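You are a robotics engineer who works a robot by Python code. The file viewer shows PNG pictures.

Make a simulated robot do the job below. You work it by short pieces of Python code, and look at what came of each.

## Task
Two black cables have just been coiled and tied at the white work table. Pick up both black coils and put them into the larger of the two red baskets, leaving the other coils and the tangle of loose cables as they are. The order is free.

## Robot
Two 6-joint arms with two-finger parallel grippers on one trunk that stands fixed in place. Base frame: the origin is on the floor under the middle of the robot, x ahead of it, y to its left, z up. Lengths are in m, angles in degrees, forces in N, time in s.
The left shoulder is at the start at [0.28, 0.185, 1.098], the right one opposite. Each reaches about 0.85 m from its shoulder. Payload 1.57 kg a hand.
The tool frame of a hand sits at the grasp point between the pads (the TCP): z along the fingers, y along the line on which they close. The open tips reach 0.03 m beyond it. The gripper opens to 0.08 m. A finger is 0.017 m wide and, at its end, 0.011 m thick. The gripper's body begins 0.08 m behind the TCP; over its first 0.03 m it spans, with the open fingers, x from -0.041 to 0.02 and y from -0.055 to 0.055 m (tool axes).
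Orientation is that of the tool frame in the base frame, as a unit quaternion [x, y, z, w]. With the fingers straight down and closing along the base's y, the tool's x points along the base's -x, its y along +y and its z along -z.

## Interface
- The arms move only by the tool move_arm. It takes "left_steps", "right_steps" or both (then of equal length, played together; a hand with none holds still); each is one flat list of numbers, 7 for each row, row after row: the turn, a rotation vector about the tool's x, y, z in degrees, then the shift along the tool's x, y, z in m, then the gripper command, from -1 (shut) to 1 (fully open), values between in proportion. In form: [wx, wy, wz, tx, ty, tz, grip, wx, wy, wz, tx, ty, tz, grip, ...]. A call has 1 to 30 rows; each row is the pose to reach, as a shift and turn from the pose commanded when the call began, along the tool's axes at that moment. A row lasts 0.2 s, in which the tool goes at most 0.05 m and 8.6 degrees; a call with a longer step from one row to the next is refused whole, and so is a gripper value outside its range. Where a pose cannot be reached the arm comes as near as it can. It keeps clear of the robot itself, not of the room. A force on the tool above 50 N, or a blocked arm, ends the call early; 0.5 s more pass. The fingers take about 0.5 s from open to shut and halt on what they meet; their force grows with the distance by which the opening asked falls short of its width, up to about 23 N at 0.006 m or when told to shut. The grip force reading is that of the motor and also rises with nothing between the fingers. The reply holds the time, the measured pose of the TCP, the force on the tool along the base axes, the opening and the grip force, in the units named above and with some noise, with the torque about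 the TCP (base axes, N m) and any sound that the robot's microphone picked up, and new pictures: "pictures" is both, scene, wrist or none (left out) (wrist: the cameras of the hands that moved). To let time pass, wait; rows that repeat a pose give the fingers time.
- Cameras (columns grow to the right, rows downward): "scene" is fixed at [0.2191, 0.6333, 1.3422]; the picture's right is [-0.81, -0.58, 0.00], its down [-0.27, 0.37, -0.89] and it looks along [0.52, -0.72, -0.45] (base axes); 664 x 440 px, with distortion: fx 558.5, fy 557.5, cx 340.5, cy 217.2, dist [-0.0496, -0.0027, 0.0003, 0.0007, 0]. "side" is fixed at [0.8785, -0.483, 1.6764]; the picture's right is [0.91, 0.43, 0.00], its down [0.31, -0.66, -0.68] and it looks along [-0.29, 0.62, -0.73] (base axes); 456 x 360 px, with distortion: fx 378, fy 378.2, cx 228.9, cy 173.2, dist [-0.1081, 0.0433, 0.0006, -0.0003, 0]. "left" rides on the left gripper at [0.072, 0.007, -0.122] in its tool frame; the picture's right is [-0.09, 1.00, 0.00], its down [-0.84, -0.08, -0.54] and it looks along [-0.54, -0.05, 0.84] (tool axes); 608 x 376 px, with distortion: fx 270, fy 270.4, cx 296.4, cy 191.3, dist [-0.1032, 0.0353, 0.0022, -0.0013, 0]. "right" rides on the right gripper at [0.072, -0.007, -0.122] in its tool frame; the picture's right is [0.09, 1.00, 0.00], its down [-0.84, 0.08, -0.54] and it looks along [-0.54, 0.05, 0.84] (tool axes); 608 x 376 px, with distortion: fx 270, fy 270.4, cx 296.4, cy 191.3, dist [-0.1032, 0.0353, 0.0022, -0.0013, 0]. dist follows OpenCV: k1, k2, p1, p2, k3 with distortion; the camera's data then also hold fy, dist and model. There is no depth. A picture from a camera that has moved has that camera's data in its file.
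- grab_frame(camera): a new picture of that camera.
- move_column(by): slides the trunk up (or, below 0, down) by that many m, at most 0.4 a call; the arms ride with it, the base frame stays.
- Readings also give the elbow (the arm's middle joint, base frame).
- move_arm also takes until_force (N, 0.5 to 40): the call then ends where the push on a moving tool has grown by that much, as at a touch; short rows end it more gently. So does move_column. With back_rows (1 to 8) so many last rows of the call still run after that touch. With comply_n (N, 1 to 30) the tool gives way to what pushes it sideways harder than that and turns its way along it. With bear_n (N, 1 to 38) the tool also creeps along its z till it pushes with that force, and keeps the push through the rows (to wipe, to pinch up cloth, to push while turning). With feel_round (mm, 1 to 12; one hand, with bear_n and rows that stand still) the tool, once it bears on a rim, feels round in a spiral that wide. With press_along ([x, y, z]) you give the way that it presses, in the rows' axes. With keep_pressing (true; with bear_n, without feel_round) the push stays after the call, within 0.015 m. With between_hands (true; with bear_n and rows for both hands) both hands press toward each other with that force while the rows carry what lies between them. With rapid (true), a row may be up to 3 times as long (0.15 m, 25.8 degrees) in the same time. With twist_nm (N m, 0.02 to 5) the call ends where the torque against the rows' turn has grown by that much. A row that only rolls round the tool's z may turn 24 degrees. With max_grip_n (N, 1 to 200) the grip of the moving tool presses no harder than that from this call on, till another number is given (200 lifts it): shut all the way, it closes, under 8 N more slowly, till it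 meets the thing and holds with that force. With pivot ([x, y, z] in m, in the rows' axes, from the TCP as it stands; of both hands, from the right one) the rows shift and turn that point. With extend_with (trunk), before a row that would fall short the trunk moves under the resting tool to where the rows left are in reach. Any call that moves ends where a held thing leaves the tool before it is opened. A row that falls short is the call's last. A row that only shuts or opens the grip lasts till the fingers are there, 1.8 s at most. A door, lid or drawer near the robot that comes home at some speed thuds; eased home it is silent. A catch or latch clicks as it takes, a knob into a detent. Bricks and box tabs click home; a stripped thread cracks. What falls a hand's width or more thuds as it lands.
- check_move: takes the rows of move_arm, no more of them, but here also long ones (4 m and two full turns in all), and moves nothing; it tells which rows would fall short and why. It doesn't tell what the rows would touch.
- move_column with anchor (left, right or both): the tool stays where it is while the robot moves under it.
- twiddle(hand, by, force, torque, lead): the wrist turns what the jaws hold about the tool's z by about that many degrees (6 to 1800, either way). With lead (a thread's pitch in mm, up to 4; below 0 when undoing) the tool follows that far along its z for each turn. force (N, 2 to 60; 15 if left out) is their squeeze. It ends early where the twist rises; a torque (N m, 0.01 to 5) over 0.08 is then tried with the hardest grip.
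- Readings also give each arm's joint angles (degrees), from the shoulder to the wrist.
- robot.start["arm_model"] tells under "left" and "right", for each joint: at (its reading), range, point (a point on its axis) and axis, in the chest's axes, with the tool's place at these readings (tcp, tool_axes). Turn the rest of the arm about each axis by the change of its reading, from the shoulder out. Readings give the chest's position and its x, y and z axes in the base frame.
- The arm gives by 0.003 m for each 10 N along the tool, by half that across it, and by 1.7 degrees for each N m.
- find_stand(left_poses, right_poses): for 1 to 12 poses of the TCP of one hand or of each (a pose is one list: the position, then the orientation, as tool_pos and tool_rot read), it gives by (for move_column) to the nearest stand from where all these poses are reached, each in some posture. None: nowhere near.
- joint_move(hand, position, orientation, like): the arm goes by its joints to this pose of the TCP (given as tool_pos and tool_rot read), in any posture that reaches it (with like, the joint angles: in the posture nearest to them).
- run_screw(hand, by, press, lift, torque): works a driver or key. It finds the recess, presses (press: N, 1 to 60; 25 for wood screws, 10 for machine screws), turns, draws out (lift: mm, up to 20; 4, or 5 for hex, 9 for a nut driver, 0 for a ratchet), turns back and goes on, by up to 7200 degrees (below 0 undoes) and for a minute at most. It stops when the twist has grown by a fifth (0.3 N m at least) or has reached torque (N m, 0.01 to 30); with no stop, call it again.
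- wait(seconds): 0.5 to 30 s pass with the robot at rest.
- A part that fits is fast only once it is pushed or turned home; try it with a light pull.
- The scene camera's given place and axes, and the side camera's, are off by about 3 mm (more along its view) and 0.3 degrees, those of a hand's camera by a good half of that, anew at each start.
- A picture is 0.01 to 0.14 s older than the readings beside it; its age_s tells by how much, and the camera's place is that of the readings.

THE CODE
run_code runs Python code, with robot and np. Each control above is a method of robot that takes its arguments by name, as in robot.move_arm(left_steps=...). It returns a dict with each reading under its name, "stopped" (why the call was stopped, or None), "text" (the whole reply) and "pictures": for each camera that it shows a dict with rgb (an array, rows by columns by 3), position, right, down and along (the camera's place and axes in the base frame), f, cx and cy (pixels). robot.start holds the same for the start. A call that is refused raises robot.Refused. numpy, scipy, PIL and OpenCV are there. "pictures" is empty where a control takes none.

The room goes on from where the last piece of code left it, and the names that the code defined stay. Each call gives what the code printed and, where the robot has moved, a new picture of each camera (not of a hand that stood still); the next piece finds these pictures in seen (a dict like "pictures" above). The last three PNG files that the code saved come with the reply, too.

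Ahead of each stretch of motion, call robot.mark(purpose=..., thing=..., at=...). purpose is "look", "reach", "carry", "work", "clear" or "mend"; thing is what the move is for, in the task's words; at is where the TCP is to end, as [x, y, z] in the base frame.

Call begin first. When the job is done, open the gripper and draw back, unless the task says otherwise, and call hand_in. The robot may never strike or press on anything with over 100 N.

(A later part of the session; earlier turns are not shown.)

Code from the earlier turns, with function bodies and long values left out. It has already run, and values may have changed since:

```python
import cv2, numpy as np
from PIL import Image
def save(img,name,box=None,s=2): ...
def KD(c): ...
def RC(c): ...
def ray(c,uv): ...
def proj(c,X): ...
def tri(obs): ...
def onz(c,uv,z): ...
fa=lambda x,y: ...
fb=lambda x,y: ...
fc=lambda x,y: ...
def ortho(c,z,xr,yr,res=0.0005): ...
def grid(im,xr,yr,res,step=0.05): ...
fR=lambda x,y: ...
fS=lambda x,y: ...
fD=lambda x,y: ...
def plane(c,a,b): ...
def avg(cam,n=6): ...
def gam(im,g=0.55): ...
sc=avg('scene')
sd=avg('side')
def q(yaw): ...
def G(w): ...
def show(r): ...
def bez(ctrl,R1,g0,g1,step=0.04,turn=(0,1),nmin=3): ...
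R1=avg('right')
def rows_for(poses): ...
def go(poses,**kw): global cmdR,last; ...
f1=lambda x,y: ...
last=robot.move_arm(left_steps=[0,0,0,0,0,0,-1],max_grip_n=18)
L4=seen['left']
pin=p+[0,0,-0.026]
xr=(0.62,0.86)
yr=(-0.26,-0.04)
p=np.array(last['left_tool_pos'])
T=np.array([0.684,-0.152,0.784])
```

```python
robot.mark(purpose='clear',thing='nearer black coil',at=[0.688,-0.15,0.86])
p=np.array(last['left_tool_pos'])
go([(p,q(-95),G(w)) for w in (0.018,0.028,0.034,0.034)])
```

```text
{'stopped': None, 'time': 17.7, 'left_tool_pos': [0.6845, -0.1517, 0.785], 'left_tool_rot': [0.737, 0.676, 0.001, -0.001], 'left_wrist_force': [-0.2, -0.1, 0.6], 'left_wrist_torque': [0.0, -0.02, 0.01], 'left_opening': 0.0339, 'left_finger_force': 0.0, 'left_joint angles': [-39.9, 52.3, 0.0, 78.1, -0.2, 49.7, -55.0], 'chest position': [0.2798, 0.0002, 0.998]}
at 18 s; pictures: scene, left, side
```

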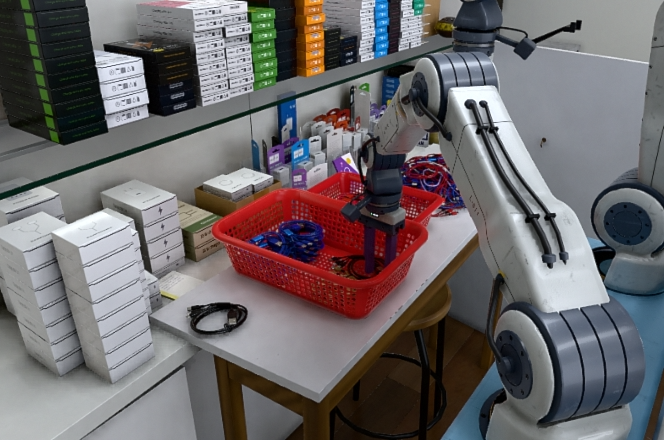

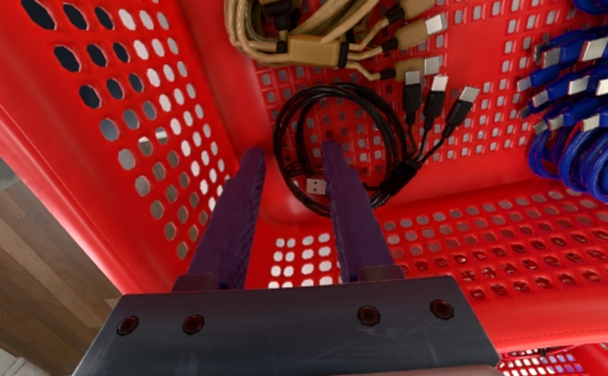

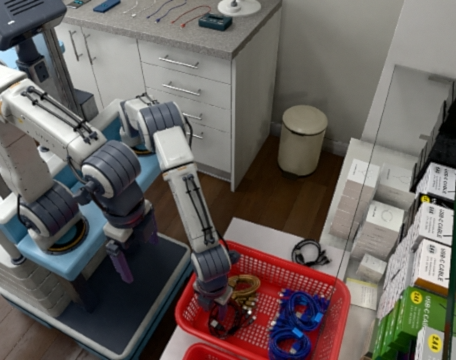

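```python
robot.mark(purpose='reach',thing='farther black coil',at=[0.815,0.147,0.7715])
pp=bez([[0.684,-0.152,0.97],[0.70,-0.15,0.98],[0.80,0.13,0.98],[0.812,0.146,0.85]],q(50),G(0.034),G(0.034),step=0.04,turn=(0.1,0.98))
print(len(pp));print(np.array([list(a)+[(b*q(0).inv()).as_euler('zyx',degrees=True)[0]] for a,b,c in pp]).round(3))
ck=robot.check_move(left_steps=rows_for(pp));print(ck['text'])
if 'every row is in reach' in ck['text']:
    go(pp)
```

```text
26
[[ 6.8400e-01 -1.5200e-01  7.9500e-01 -9.4944e+01]
 [ 6.8500e-01 -1.5200e-01  8.0700e-01 -9.4944e+01]
 [ 6.8500e-01 -1.5200e-01  8.2100e-01 -9.4944e+01]
 [ 6.8500e-01 -1.5100e-01  8.3700e-01 -9.4239e+01]
 [ 6.8600e-01 -1.5000e-01  8.5400e-01 -8.8399e+01]
 [ 6.8700e-01 -1.4800e-01  8.7300e-01 -8.2064e+01]
 [ 6.8900e-01 -1.4500e-01  8.9300e-01 -7.5296e+01]
 [ 6.9300e-01 -1.3700e-01  9.1300e-01 -6.8157e+01]
 [ 6.9900e-01 -1.2500e-01  9.3100e-01 -6.0709e+01]
 [ 7.0700e-01 -1.0800e-01  9.4400e-01 -5.3013e+01]
 [ 7.1600e-01 -8.8000e-02  9.5200e-01 -4.5132e+01]
 [ 7.2500e-01 -6.6000e-02  9.5700e-01 -3.7127e+01]
 [ 7.3500e-01 -4.3000e-02  9.5800e-01 -2.9060e+01]
 [ 7.4400e-01 -2.1000e-02  9.5700e-01 -2.0994e+01]
 [ 7.5300e-01  1.0000e-03  9.5400e-01 -1.2989e+01]
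 [ 7.6200e-01  2.3000e-02  9.5000e-01 -5.1070e+00]
 [ 7.7000e-01  4.4000e-02  9.4400e-01  2.5880e+00]
 [ 7.7800e-01  6.4000e-02  9.3700e-01  1.0037e+01]
 [ 7.8500e-01  8.2000e-02  9.2800e-01  1.7176e+01]
 [ 7.9200e-01  9.9000e-02  9.1800e-01  2.3943e+01]
 [ 7.9700e-01  1.1300e-01  9.0700e-01  3.0278e+01]
 [ 8.0200e-01  1.2500e-01  8.9500e-01  3.6119e+01]
 [ 8.0600e-01  1.3400e-01  8.8300e-01  4.1402e+01]
 [ 8.0900e-01  1.4100e-01  8.7100e-01  4.6067e+01]
 [ 8.1100e-01  1.4400e-01  8.6000e-01  5.0000e+01]
 [ 8.1200e-01  1.4600e-01  8.5000e-01  5.0000e+01]]
every row is in reach
{'stopped': None, 'time': 23.7, 'left_tool_pos': [0.8115, 0.1449, 0.8489], 'left_tool_rot': [-0.423, 0.906, 0.001, 0.0], 'left_wrist_force': [-0.6, -0.7, -0.5], 'left_wrist_torque': [0.0, -0.02, -0.03], 'left_opening': 0.0339, 'left_finger_force': 0.1, 'left_joint angles': [-4.3, 47.2, 0.0, 74.1, 0.0, 58.8, 54.3], 'chest position': [0.2798, 0.0002, 0.998]}
at 24 s; pictures: scene, left, side
```

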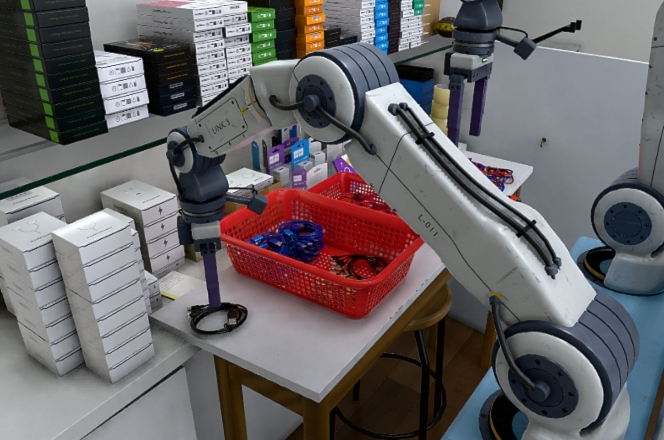

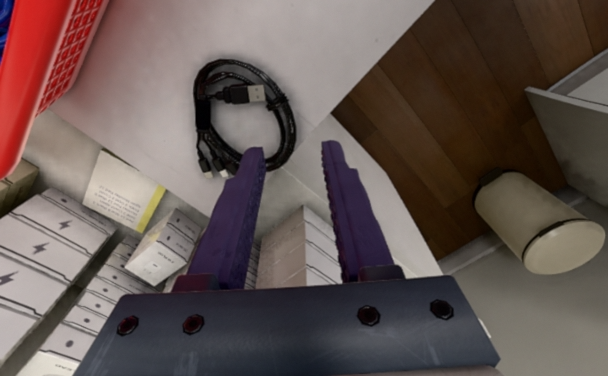

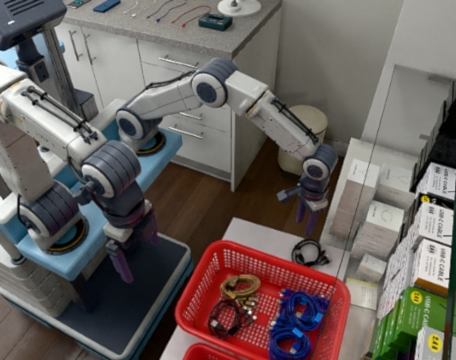

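```python
L5=avg('left');R5=avg('right');sd5=avg('side')
xr=(0.77,0.93);yr=(0.04,0.2);res=0.0002
im=grid(gam(ortho(L5,0.748,xr,yr,res)),xr,yr,res,0.02)
def fingers(im,c,yaw,w,xr,yr,res):
    Rm=q(yaw)
    for s in(1,-1):
        pts=np.array([Rm.apply([a,s*b,0])[:2]+c for a,b in((-.0085,w/2),(.0085,w/2),(.0085,w/2+.011),(-.0085,w/2+.011))])
        cv2.polylines(im,[np.stack([(yr[1]-pts[:,1])/res,(xr[1]-pts[:,0])/res],1).astype(np.int32)],True,(255,0,255),2)
fingers(im,np.array([0.8135,0.142]),58,0.034,xr,yr,res)
Image.fromarray(im).save('a.png')
xr=(0.62,0.9);yr=(-0.26,0.0)
Image.fromarray(np.hstack([grid(gam(ortho(c,0.755,xr,yr,0.0004),0.7),xr,yr,0.0004,0.05) for c in (R5,sd5)])).save('b.png')
```

```text
at 24 s; pictures: a.png, b.png
```

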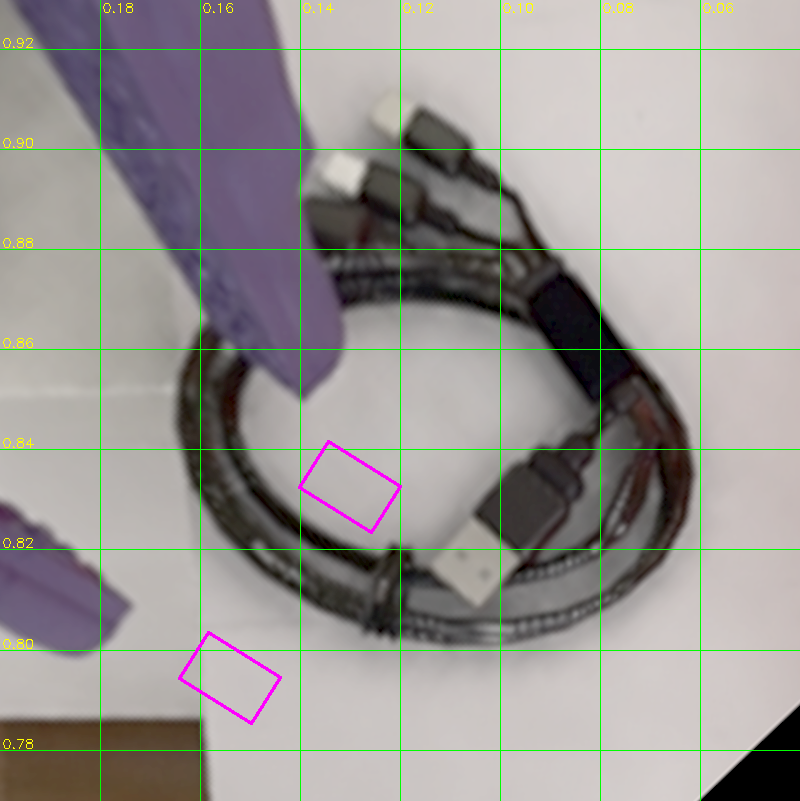

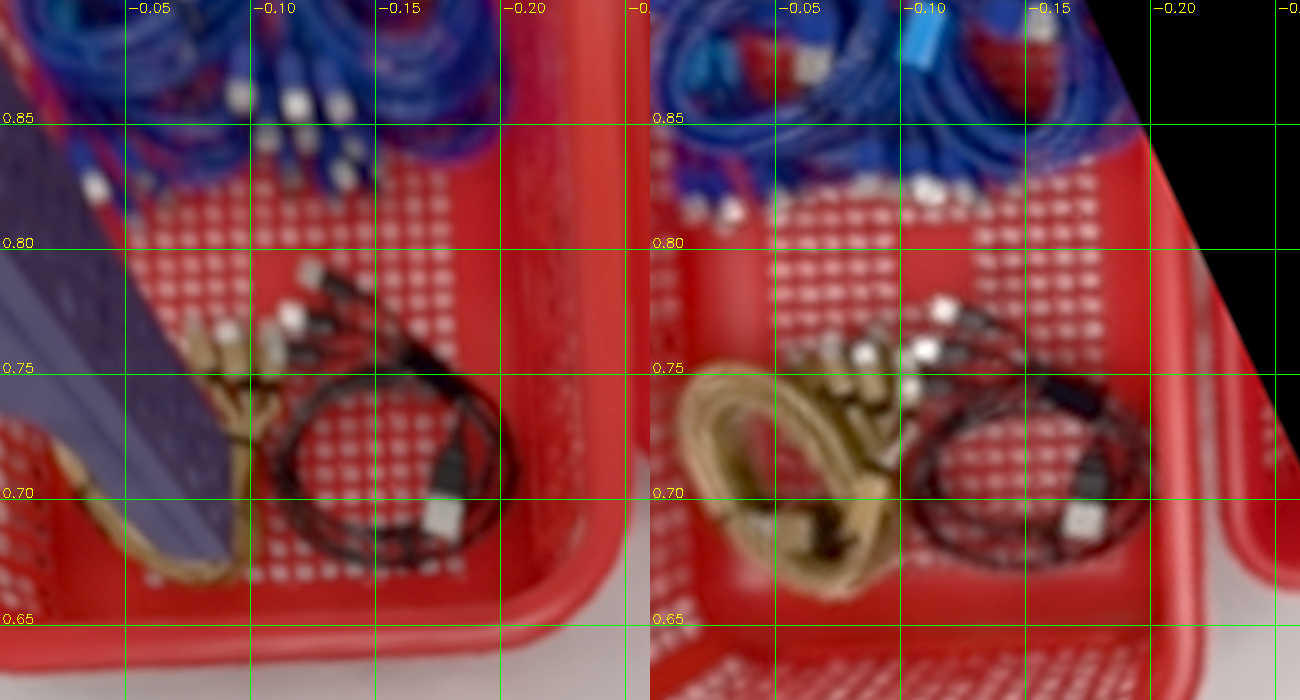

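```python
robot.mark(purpose='reach',thing='farther black coil',at=[0.8155,0.1395,0.7715])
go(bez([[0.8155,0.1395,0.82],[0.8155,0.1395,0.786]],q(61),G(0.034),G(0.034),step=0.03,turn=(0,0.8)),pictures='none')
if not last['stopped']:
    go([([0.8155,0.1395,z],q(61),G(0.034)) for z in (0.781,0.776,0.7715)],until_force=4,pictures='wrist')
    save(gam(last['pictures']['left']['rgb']),'a.png',(100,20,400,250),4)
if not last['stopped'] and np.linalg.norm(last['left_wrist_force'])<3:
    last=robot.move_arm(left_steps=[0,0,0,0,0,0,-1],max_grip_n=18);show(last)
```

```text
{'stopped': None, 'time': 25.1, 'left_tool_pos': [0.816, 0.1386, 0.7853], 'left_tool_rot': [-0.509, 0.861, 0.001, -0.001], 'left_wrist_force': [-0.2, 0.7, 0.5], 'left_wrist_torque': [0.01, 0.0, 0.01], 'left_opening': 0.0339, 'left_finger_force': 0.1, 'left_joint angles': [-4.9, 54.1, 0.0, 73.9, 0.0, 52.2, 66.0], 'chest position': [0.2798, 0.0002, 0.998]}
{'stopped': None, 'time': 26.1, 'left_tool_pos': [0.8139, 0.1407, 0.7724], 'left_tool_rot': [-0.509, 0.861, 0.001, -0.001], 'left_wrist_force': [0.4, 0.4, -0.2], 'left_wrist_torque': [0.01, 0.01, 0.0], 'left_opening': 0.0339, 'left_finger_force': 0.1, 'left_joint angles': [-4.8, 55.3, 0.0, 74.1, 0.0, 50.8, 65.9], 'chest position': [0.2798, 0.0002, 0.998]}
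{'stopped': None, 'time': 27.5, 'left_tool_pos': [0.8141, 0.1406, 0.7721], 'left_tool_rot': [-0.509, 0.861, 0.001, -0.001], 'left_wrist_force': [-0.3, 0.1, 1.9], 'left_wrist_torque': [-0.04, 0.03, 0.01], 'left_opening': 0.0118, 'left_finger_force': 22.6, 'left_joint angles': [-4.8, 55.4, 0.0, 74.0, 0.0, 50.8, 66.0], 'chest position': [0.2798, 0.0002, 0.9981]}
at 28 s; pictures: scene, left, side, a.png
```

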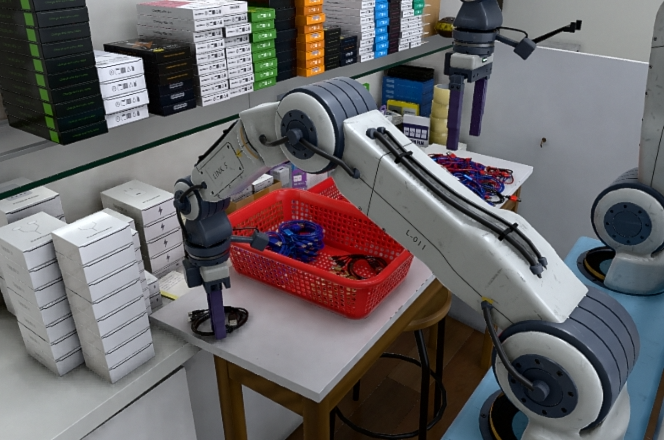

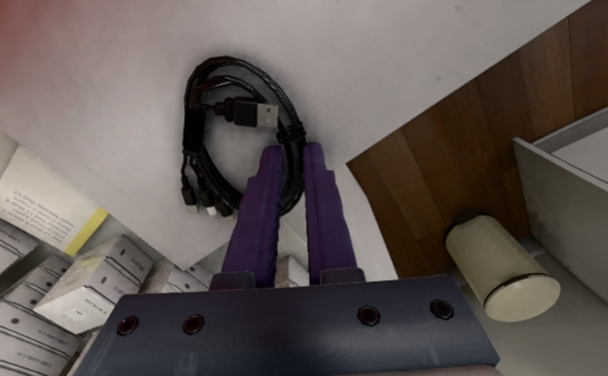

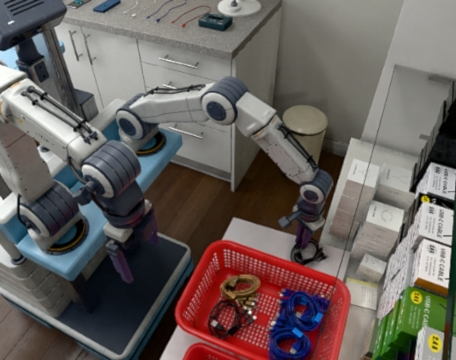

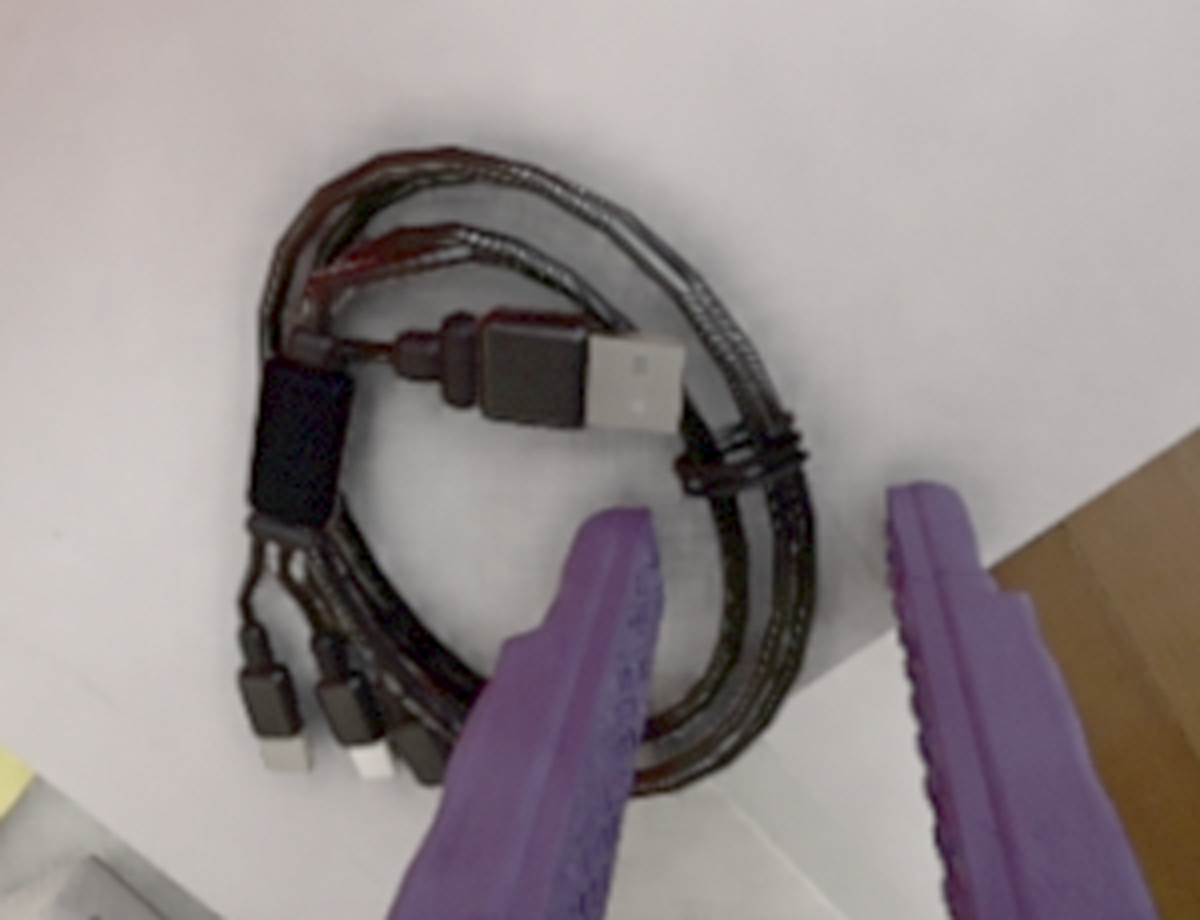

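```python
pp=bez([[0.814,0.141,0.98],[0.79,0.16,0.99],[0.72,-0.10,0.96],[0.70,-0.128,0.98],[0.696,-0.128,0.825]],q(61),-1,-1,step=0.04)
A=np.array([a for a,b,c in pp]);print(A.round(3))
ok=A[(A[:,1]<0.115)&(A[:,1]>-0.045),2].min()>0.92
ck=robot.check_move(left_steps=rows_for(pp+[([0.695,-0.128,0.793],q(61),-1)]));print(ck['text'],ok)
if ok and 'every row is in reach' in ck['text']:
    robot.mark(purpose='carry',thing='farther black coil',at=[0.695,-0.128,0.797])
    go(pp)
```

```text
[[ 0.814  0.141  0.789]
 [ 0.814  0.141  0.811]
 [ 0.813  0.141  0.838]
 [ 0.811  0.139  0.869]
 [ 0.806  0.134  0.903]
 [ 0.796  0.118  0.934]
 [ 0.783  0.089  0.955]
 [ 0.768  0.054  0.964]
 [ 0.754  0.017  0.965]
 [ 0.74  -0.02   0.963]
 [ 0.727 -0.056  0.955]
 [ 0.715 -0.087  0.941]
 [ 0.706 -0.111  0.919]
 [ 0.7   -0.123  0.891]
 [ 0.698 -0.127  0.864]
 [ 0.697 -0.128  0.842]
 [ 0.696 -0.128  0.825]]
every row is in reach True
{'stopped': 'stopped in row 7 (left hand): the held thing left the tool; the commanded pose is now the measured one', 'time': 29.5, 'left_tool_pos': [0.7925, 0.1081, 0.941], 'left_tool_rot': [-0.51, 0.86, 0.0, 0.001], 'left_wrist_force': [-0.6, 0.0, -0.4], 'left_wrist_torque': [0.0, 0.03, -0.03], 'left_opening': 0.0, 'left_finger_force': 16.1, 'left_joint angles': [-8.5, 38.5, 0.0, 71.7, -0.1, 69.7, 69.8], 'chest position': [0.2798, 0.0002, 0.998]}
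at 30 s; pictures: scene, left, side
```

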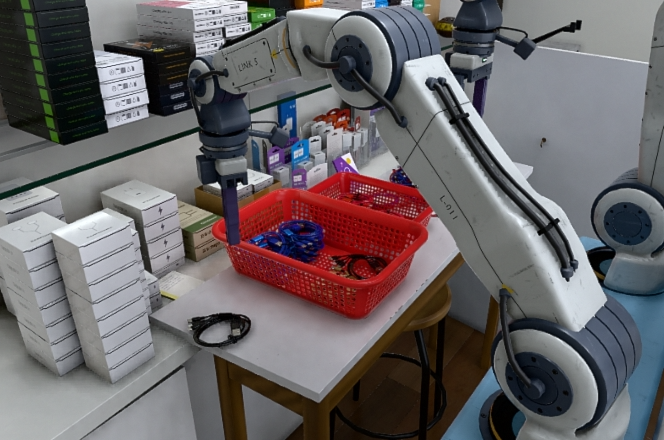

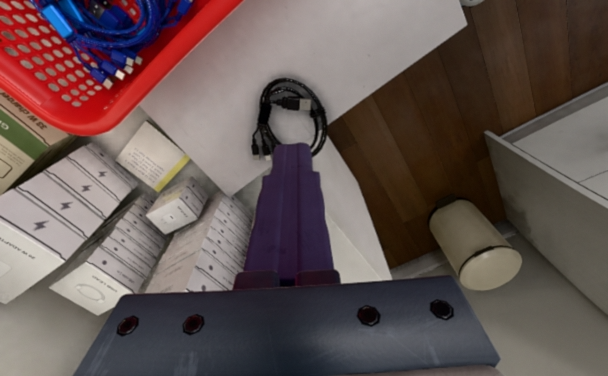

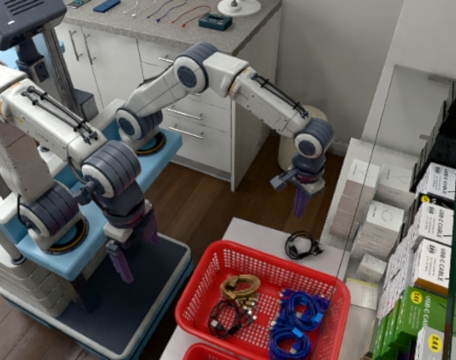

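```python
print(last['text'])
L6=avg('left');sc6=avg('scene');sd6=avg('side')
xr=(0.74,0.90);yr=(0.05,0.21);res=0.0003
ims=[grid(gam(ortho(c,0.749,xr,yr,res)),xr,yr,res,0.02) for c in (L6,sc6,sd6)]
Image.fromarray(np.hstack(ims)).save('a.png')
save(gam(sc6['rgb'],0.5),'b.png',(175,295,270,365),13)
save(gam(L6['rgb'],0.5),'c.png',(235,65,345,175),9)
```

```text
time: 29.5
left_tool_pos: [0.7925, 0.1081, 0.941]
left_tool_rot: [-0.51, 0.86, 0.0, 0.001]
left_wrist_force: [-0.6, 0.0, -0.4]
left_wrist_torque: [0.0, 0.03, -0.03]
left_opening: 0.0
left_finger_force: 16.1
left_joint angles: [-8.5, 38.5, 0.0, 71.7, -0.1, 69.7, 69.8]
left_elbow: [0.51, 0.1523, 1.2343]
right_tool_pos: [0.5686, -0.2181, 1.0595]
right_tool_rot: [0.0, 1.0, 0.001, 0.0]
right_wrist_force: [-0.1, -0.2, -0.1]
right_wrist_torque: [-0.02, 0.01, 0.0]
right_opening: 0.08
right_finger_force: 0.0
right_joint angles: [6.6, -6.1, 0.0, 111.6, 0.0, 74.5, -6.6]
right_elbow: [0.2798, -0.1844, 1.3293]
left joints allow a turn about the tool's z of: [240.0, -100.0]
trunk travel left (down, up): [-0.593, 0.397]
chest position: [0.2798, 0.0002, 0.998]
chest axes: [[1.0, 0.0, -0.0001], [0.0, 1.0, 0.0], [0.0001, 0.0, 1.0]]
stopped in row 7 (left hand): the held thing left the tool; the commanded pose is now the measured one
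at 30 s; pictures: a.png, b.png, c.png
```

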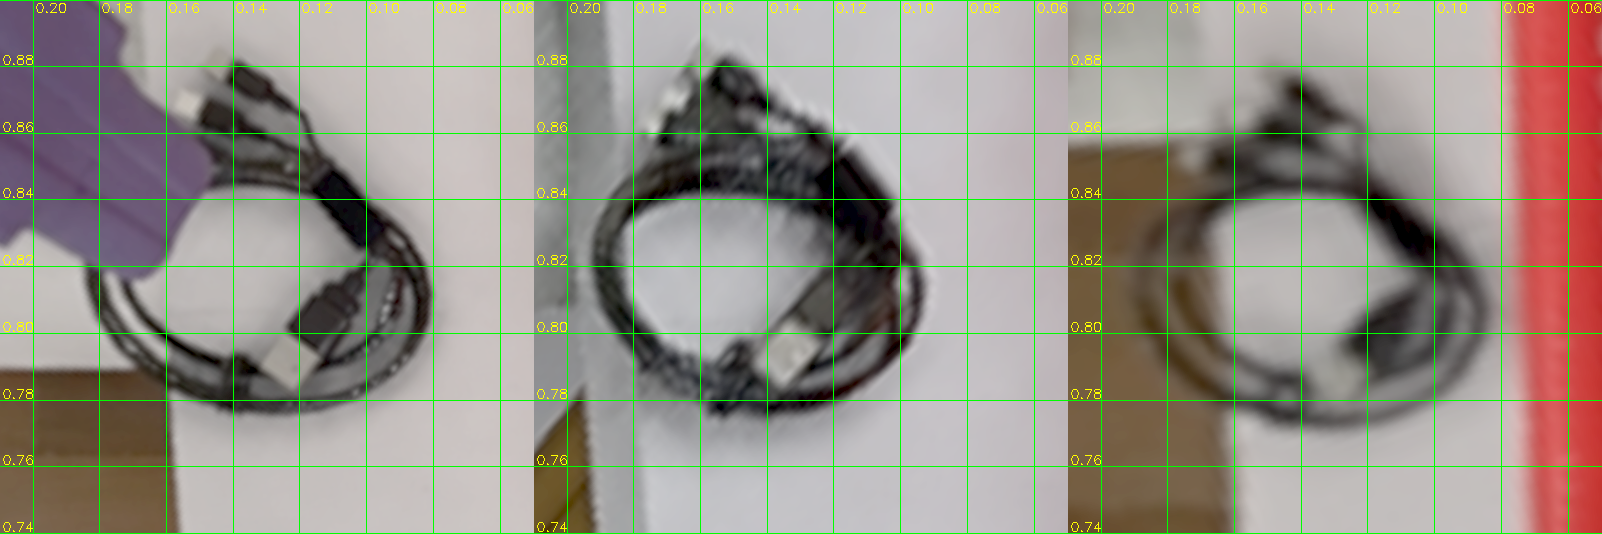

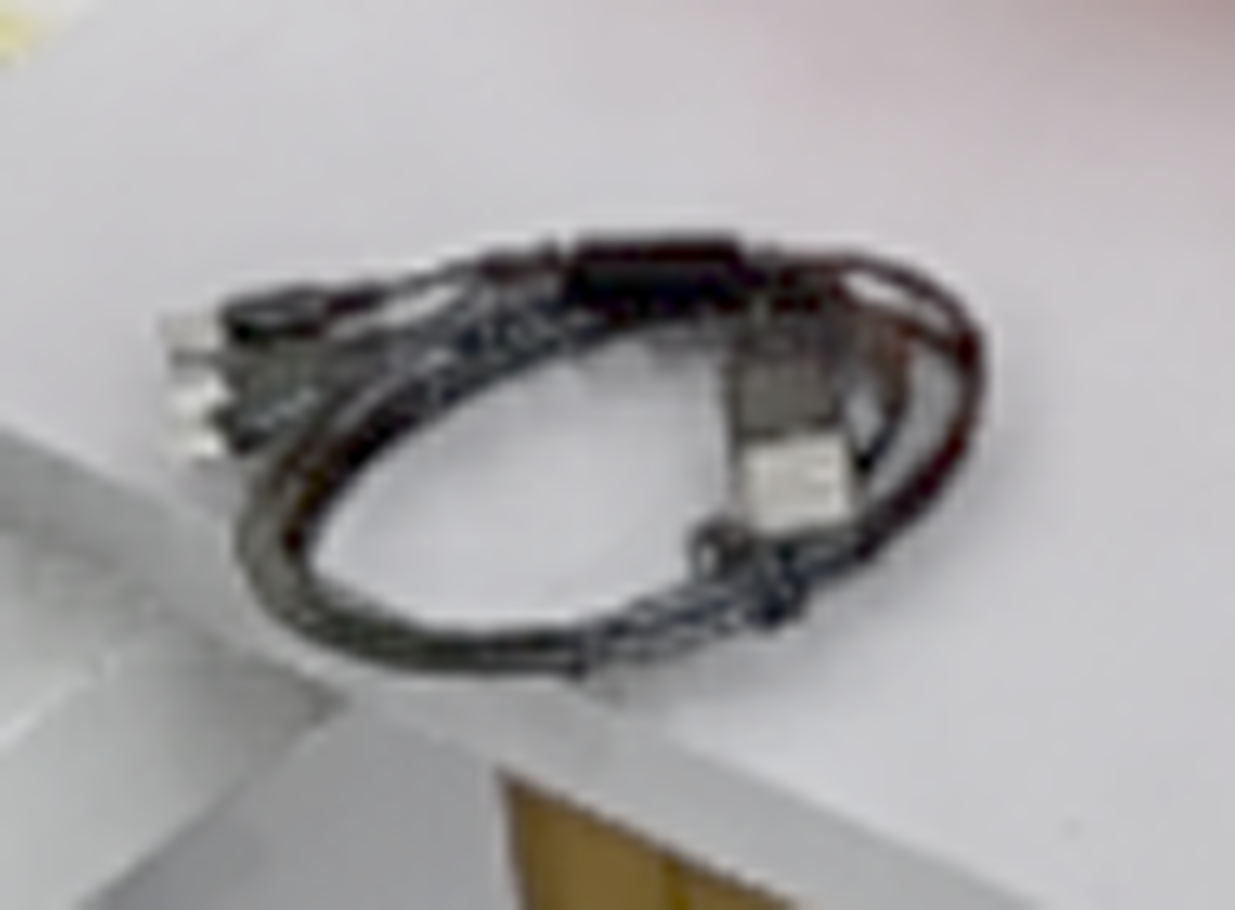

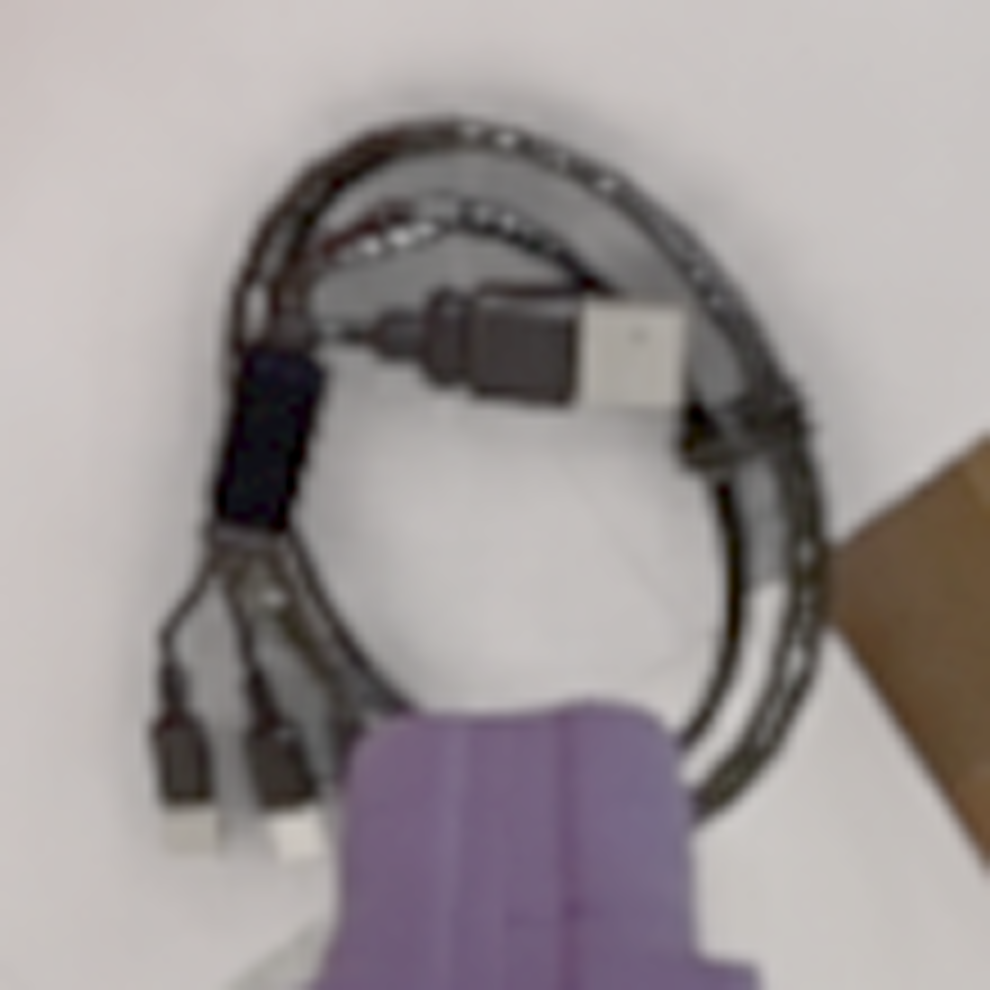

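```python
robot.mark(purpose='mend',thing='farther black coil',at=[0.8385,0.1085,0.770])
pp=bez([[0.825,0.108,0.89],[0.8385,0.1085,0.86],[0.8385,0.1085,0.80]],q(45),G(0.01),G(0.032),step=0.035,turn=(0,0.8))
ck=robot.check_move(left_steps=rows_for(pp+[([0.8385,0.1085,0.766],q(45),0)]));print(ck['text'])
if 'every row is in reach' in ck['text']:
    go(pp)
    L7=avg('left')
    xr=(0.76,0.89);yr=(0.06,0.19);res=0.0002;ims=[]
    for z in (0.744,0.756):
        im=grid(gam(ortho(L7,z,xr,yr,res)),xr,yr,res,0.02);fingers(im,np.array([0.8385,0.1085]),45,0.032,xr,yr,res);ims.append(im)
    Image.fromarray(np.hstack(ims)).save('a.png')
```

```text
every row is in reach
{'stopped': None, 'time': 31.5, 'left_tool_pos': [0.8376, 0.1092, 0.7991], 'left_tool_rot': [-0.382, 0.924, 0.001, 0.003], 'left_wrist_force': [-1.0, -0.5, 0.1], 'left_wrist_torque': [-0.02, 0.01, 0.0], 'left_opening': 0.0331, 'left_finger_force': 0.1, 'left_joint angles': [-7.9, 57.3, 0.0, 64.1, -0.2, 58.5, 52.8], 'chest position': [0.2798, 0.0002, 0.998]}
at 32 s; pictures: scene, left, side, a.png
```

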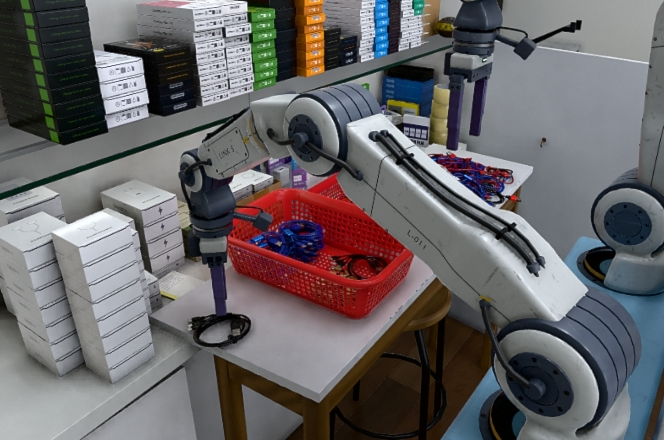

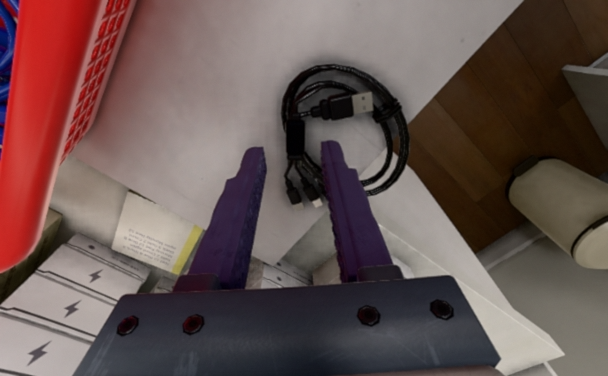

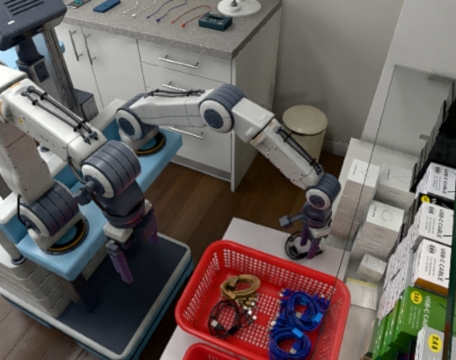

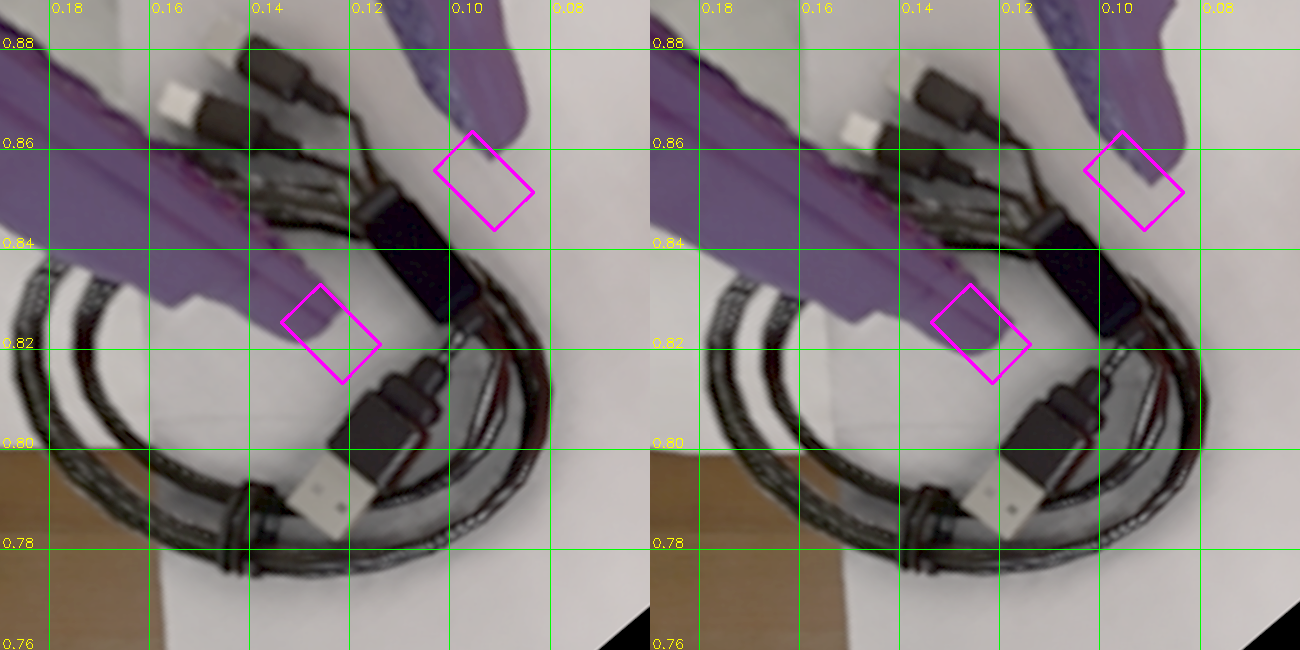

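```python
go([([0.8385,0.1075,z],q(45),G(0.032)) for z in (0.794,0.789,0.784,0.779,0.775,0.773,0.7715,0.770,0.7685,0.767,0.7655,0.764)],until_force=3)
```

```text
{'stopped': "stopped in row 11 (left hand): the force on the tool changed by as much as was asked; the commanded pose now lies on the row's line, as far along as the tool got", 'time': 34.3, 'left_tool_pos': [0.8405, 0.1071, 0.7706], 'left_tool_rot': [-0.382, 0.924, 0.0, 0.002], 'left_wrist_force': [0.0, -0.2, 1.5], 'left_wrist_torque': [0.03, 0.05, 0.01], 'left_opening': 0.0331, 'left_finger_force': 0.2, 'left_joint angles': [-8.0, 60.4, 0.0, 63.7, -0.2, 55.7, 53.0], 'chest position': [0.2798, 0.0002, 0.998]}
at 34 s; pictures: scene, left, side
```

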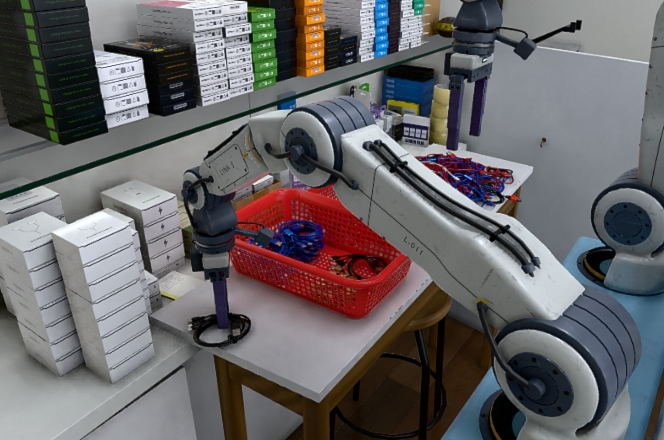

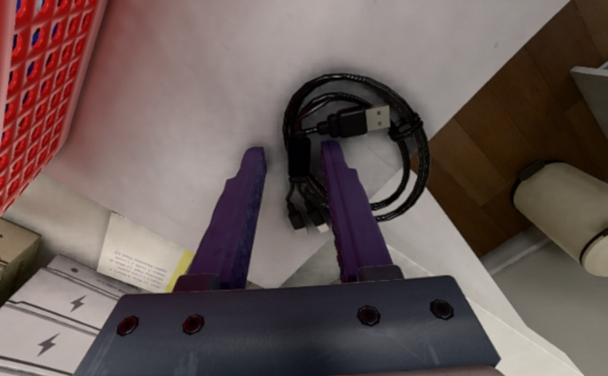

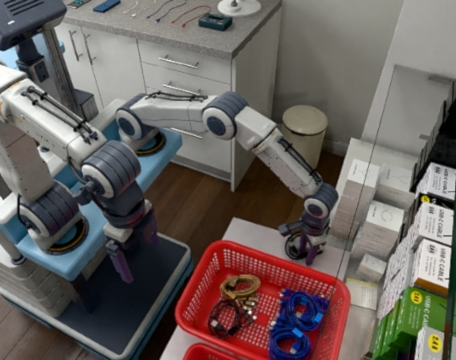

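```python
cmdR=q(45)
last=robot.move_arm(left_steps=[0,0,0,0,0,0,-1],max_grip_n=12,pictures='wrist');show(last)
a=last['pictures']['left']['rgb']
if last['left_opening']>0.004:
    robot.mark(purpose='carry',thing='farther black coil',at=[0.735,-0.185,0.797])
    go(bez([[0.836,0.105,0.805]],q(45),-1,-1,step=0.011),pictures='wrist')
    b=last['pictures']['left']['rgb']
    save(gam(np.hstack([a[40:250,230:460],b[40:250,230:460]])),'a.png',None,3.3)
```

```text
{'stopped': None, 'time': 36.0, 'left_tool_pos': [0.8406, 0.1071, 0.7708], 'left_tool_rot': [-0.382, 0.924, 0.001, 0.002], 'left_wrist_force': [-0.3, 0.1, 0.5], 'left_wrist_torque': [0.06, 0.0, 0.01], 'left_opening': 0.0171, 'left_finger_force': 10.9, 'left_joint angles': [-8.1, 60.5, 0.0, 63.6, -0.3, 55.8, 53.1], 'chest position': [0.2798, 0.0002, 0.998]}
{'stopped': None, 'time': 37.5, 'left_tool_pos': [0.8344, 0.1059, 0.8049], 'left_tool_rot': [-0.382, 0.924, 0.0, 0.001], 'left_wrist_force': [0.5, 0.0, -0.5], 'left_wrist_torque': [0.02, -0.02, 0.0], 'left_opening': 0.0152, 'left_finger_force': 11.2, 'left_joint angles': [-8.2, 56.2, 0.0, 65.4, -0.2, 58.3, 53.2], 'chest position': [0.2798, 0.0002, 0.998]}
at 37 s; pictures: scene, left, side, a.png
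```

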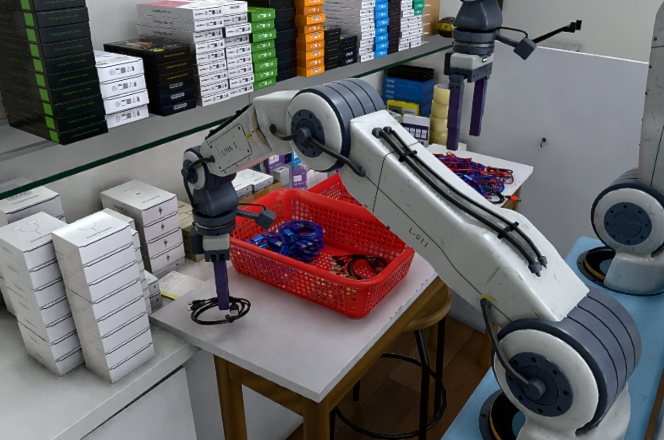

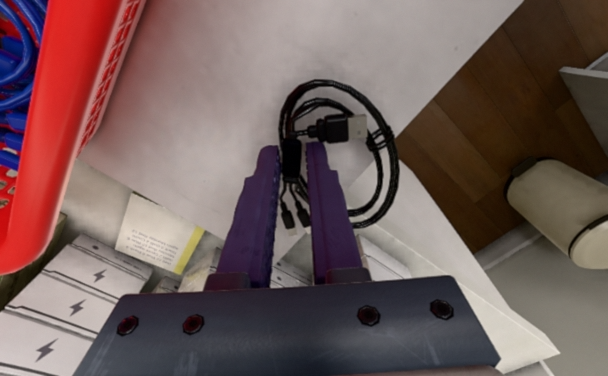

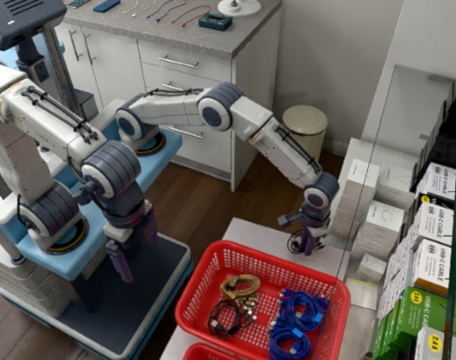

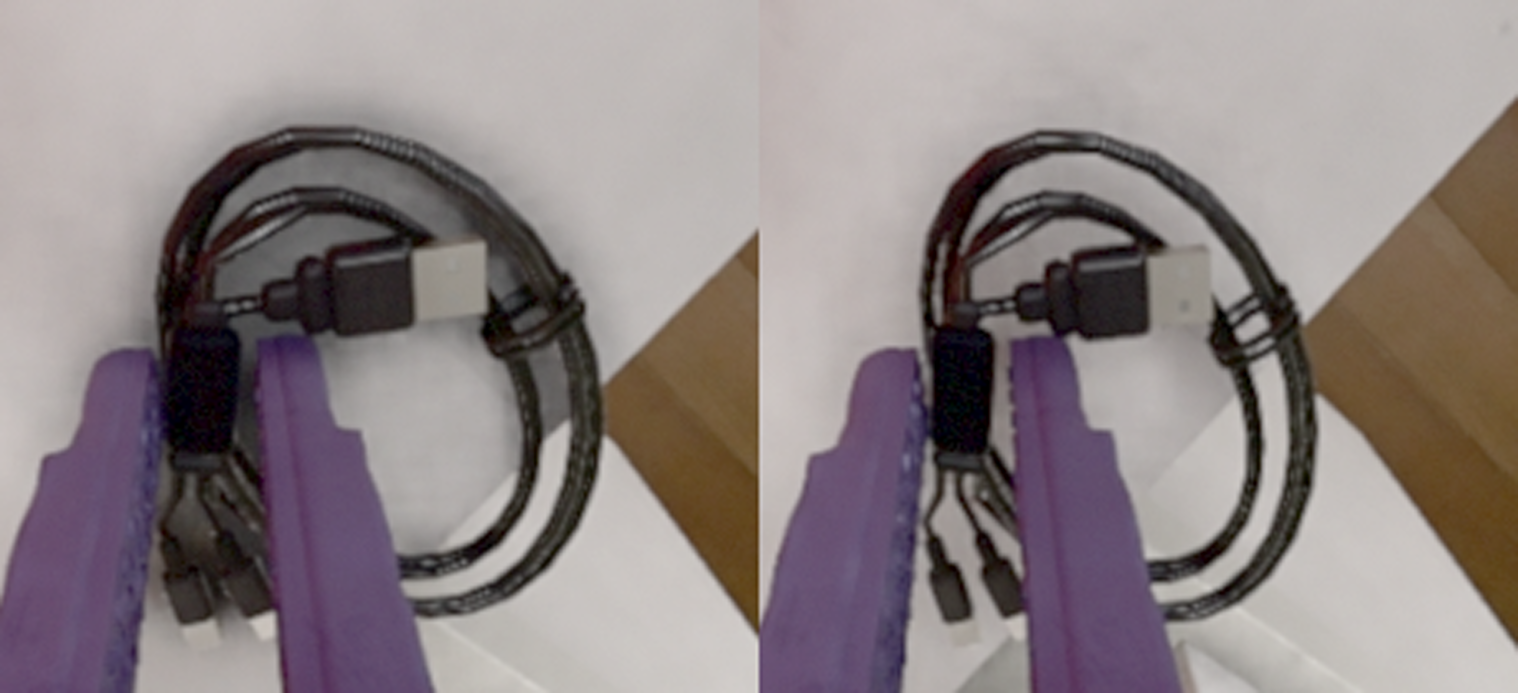

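```python
pp=bez([[0.825,0.10,0.96],[0.79,0.09,0.95],[0.75,-0.14,0.95],[0.732,-0.176,0.96],[0.733,-0.176,0.83]],q(55),-1,-1,step=0.028)
A=np.array([a for a,b,c in pp]);print(A.round(3))
ok=A[(A[:,1]<0.065)&(A[:,1]>-0.10),2].min()>0.91
ck=robot.check_move(left_steps=rows_for(pp+[([0.733,-0.176,0.79],q(55),-1)]));print(ck['text'],ok)
if ok and 'every row is in reach' in ck['text']:
    robot.mark(purpose='carry',thing='farther black coil',at=[0.733,-0.176,0.797])
    go(pp)
```

```text
[[ 0.834  0.105  0.816]
 [ 0.832  0.105  0.83 ]
 [ 0.831  0.104  0.846]
 [ 0.828  0.101  0.865]
 [ 0.824  0.097  0.884]
 [ 0.817  0.087  0.904]
 [ 0.809  0.072  0.921]
 [ 0.801  0.052  0.932]
 [ 0.792  0.028  0.939]
 [ 0.784  0.003  0.943]
 [ 0.776 -0.023  0.945]
 [ 0.768 -0.048  0.945]
 [ 0.761 -0.074  0.943]
 [ 0.754 -0.099  0.939]
 [ 0.748 -0.122  0.933]
 [ 0.742 -0.143  0.923]
 [ 0.738 -0.159  0.908]
 [ 0.735 -0.169  0.89 ]
 [ 0.734 -0.173  0.871]
 [ 0.733 -0.175  0.855]
 [ 0.733 -0.176  0.841]
 [ 0.733 -0.176  0.83 ]]
every row is in reach True
{'stopped': None, 'time': 42.5, 'left_tool_pos': [0.7329, -0.1766, 0.829], 'left_tool_rot': [-0.459, 0.888, -0.001, 0.001], 'left_wrist_force': [-0.2, -0.5, 0.3], 'left_wrist_torque': [-0.04, 0.0, -0.03], 'left_opening': 0.0142, 'left_finger_force': 10.1, 'left_joint angles': [-38.6, 58.4, 0.0, 55.4, 0.0, 66.1, 93.3], 'chest position': [0.2798, 0.0001, 0.998]}
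at 43 s; pictures: scene, left, side
```

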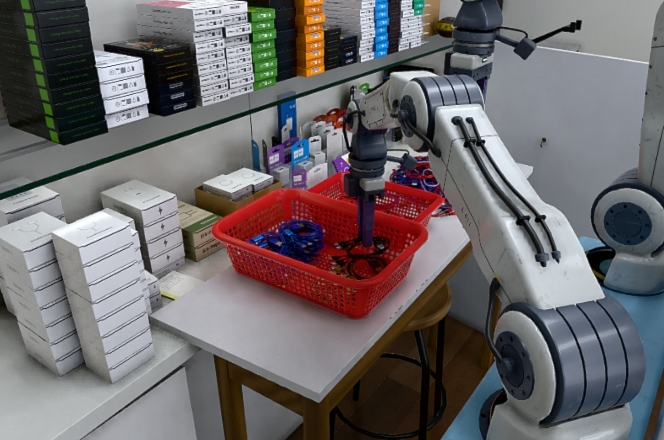

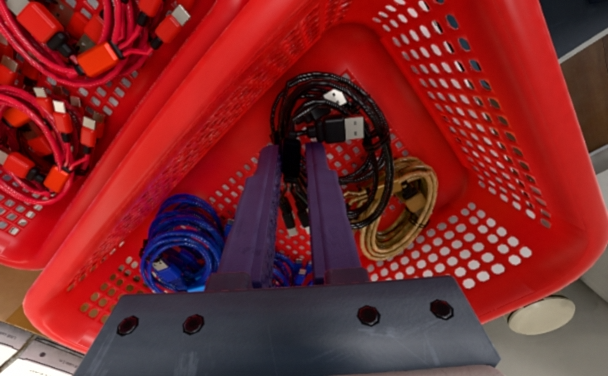

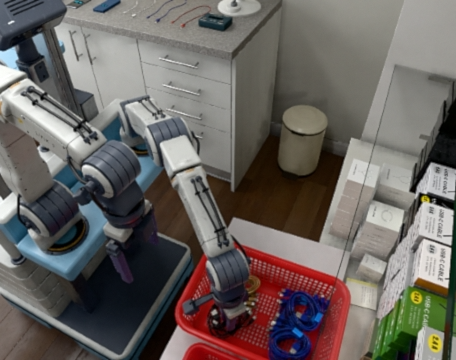

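```python
go([([0.735,-0.178,z],q(55),-1) for z in (0.824,0.819,0.814,0.809,0.805,0.802,0.799,0.796,0.793,0.790)],until_force=2.5)
```

```text
{'stopped': None, 'time': 45.1, 'left_tool_pos': [0.7353, -0.1784, 0.7905], 'left_tool_rot': [-0.459, 0.888, 0.0, 0.002], 'left_wrist_force': [0.2, 0.3, 0.9], 'left_wrist_torque': [0.08, -0.01, -0.01], 'left_opening': 0.0141, 'left_finger_force': 10.4, 'left_joint angles': [-38.6, 62.3, 0.0, 55.2, -0.2, 62.5, 93.4], 'chest position': [0.2798, 0.0001, 0.9981]}
at 45 s; pictures: scene, left, side
```

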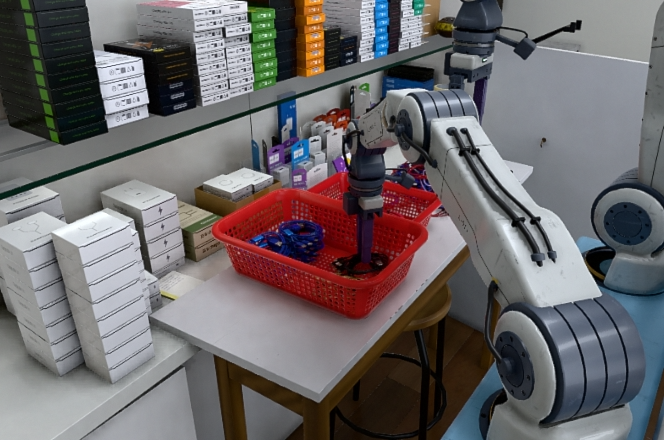

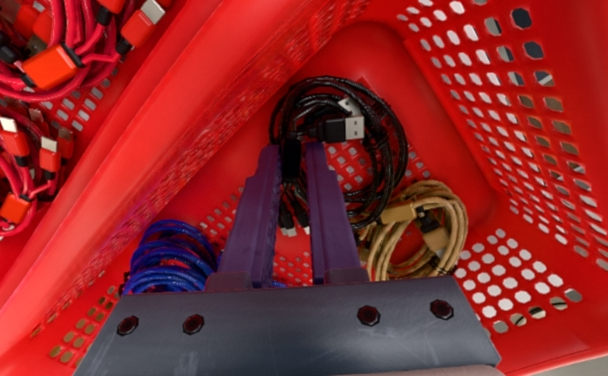

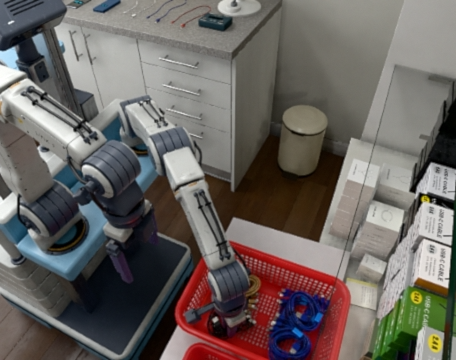

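```python
robot.mark(purpose='clear',thing='farther black coil',at=[0.66,0.08,1.02])
p=np.array(last['left_tool_pos'])
op=[(p,q(55),G(w)) for w in (0.02,0.028,0.032,0.032)]
pp=bez([[0.735,-0.178,0.93],[0.735,-0.16,1.0],[0.66,0.08,1.02]],q(20),0,0,step=0.04,turn=(0.3,1))
pp=[(a,b,G(0.032+0.048*np.clip((a[2]-0.85)/0.12,0,1))) for a,b,c in pp]
ck=robot.check_move(left_steps=rows_for(op+pp));print(ck['text'])
if 'every row is in reach' in ck['text']:
    go(op+pp)
    Rf=avg('right');scf=avg('scene');sdf=avg('side')
    save(gam(np.vstack([sc['rgb'][140:400,130:540],scf['rgb'][140:400,130:540]]),0.8),'a.png',None,2.6)
    save(gam(np.hstack([sd['rgb'][200:360,165:375],sdf['rgb'][200:360,165:375]]),0.8),'b.png',None,3.7)
    save(gam(np.vstack([R1['rgb'][60:300,0:520],Rf['rgb'][60:300,0:520]]),0.8),'c.png',None,2.6)
```

```text
every row is in reach
{'stopped': None, 'time': 49.7, 'left_tool_pos': [0.6595, 0.0804, 1.0195], 'left_tool_rot': [-0.172, 0.985, -0.003, 0.001], 'left_wrist_force': [-0.3, -0.5, -0.1], 'left_wrist_torque': [-0.03, 0.02, -0.02], 'left_opening': 0.0802, 'left_finger_force': 0.0, 'left_joint angles': [-15.3, 12.8, 0.0, 97.1, 0.2, 69.9, 35.0], 'chest position': [0.2798, 0.0002, 0.9981]}
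at 50 s; pictures: scene, left, side, a.png, b.png, c.png
```

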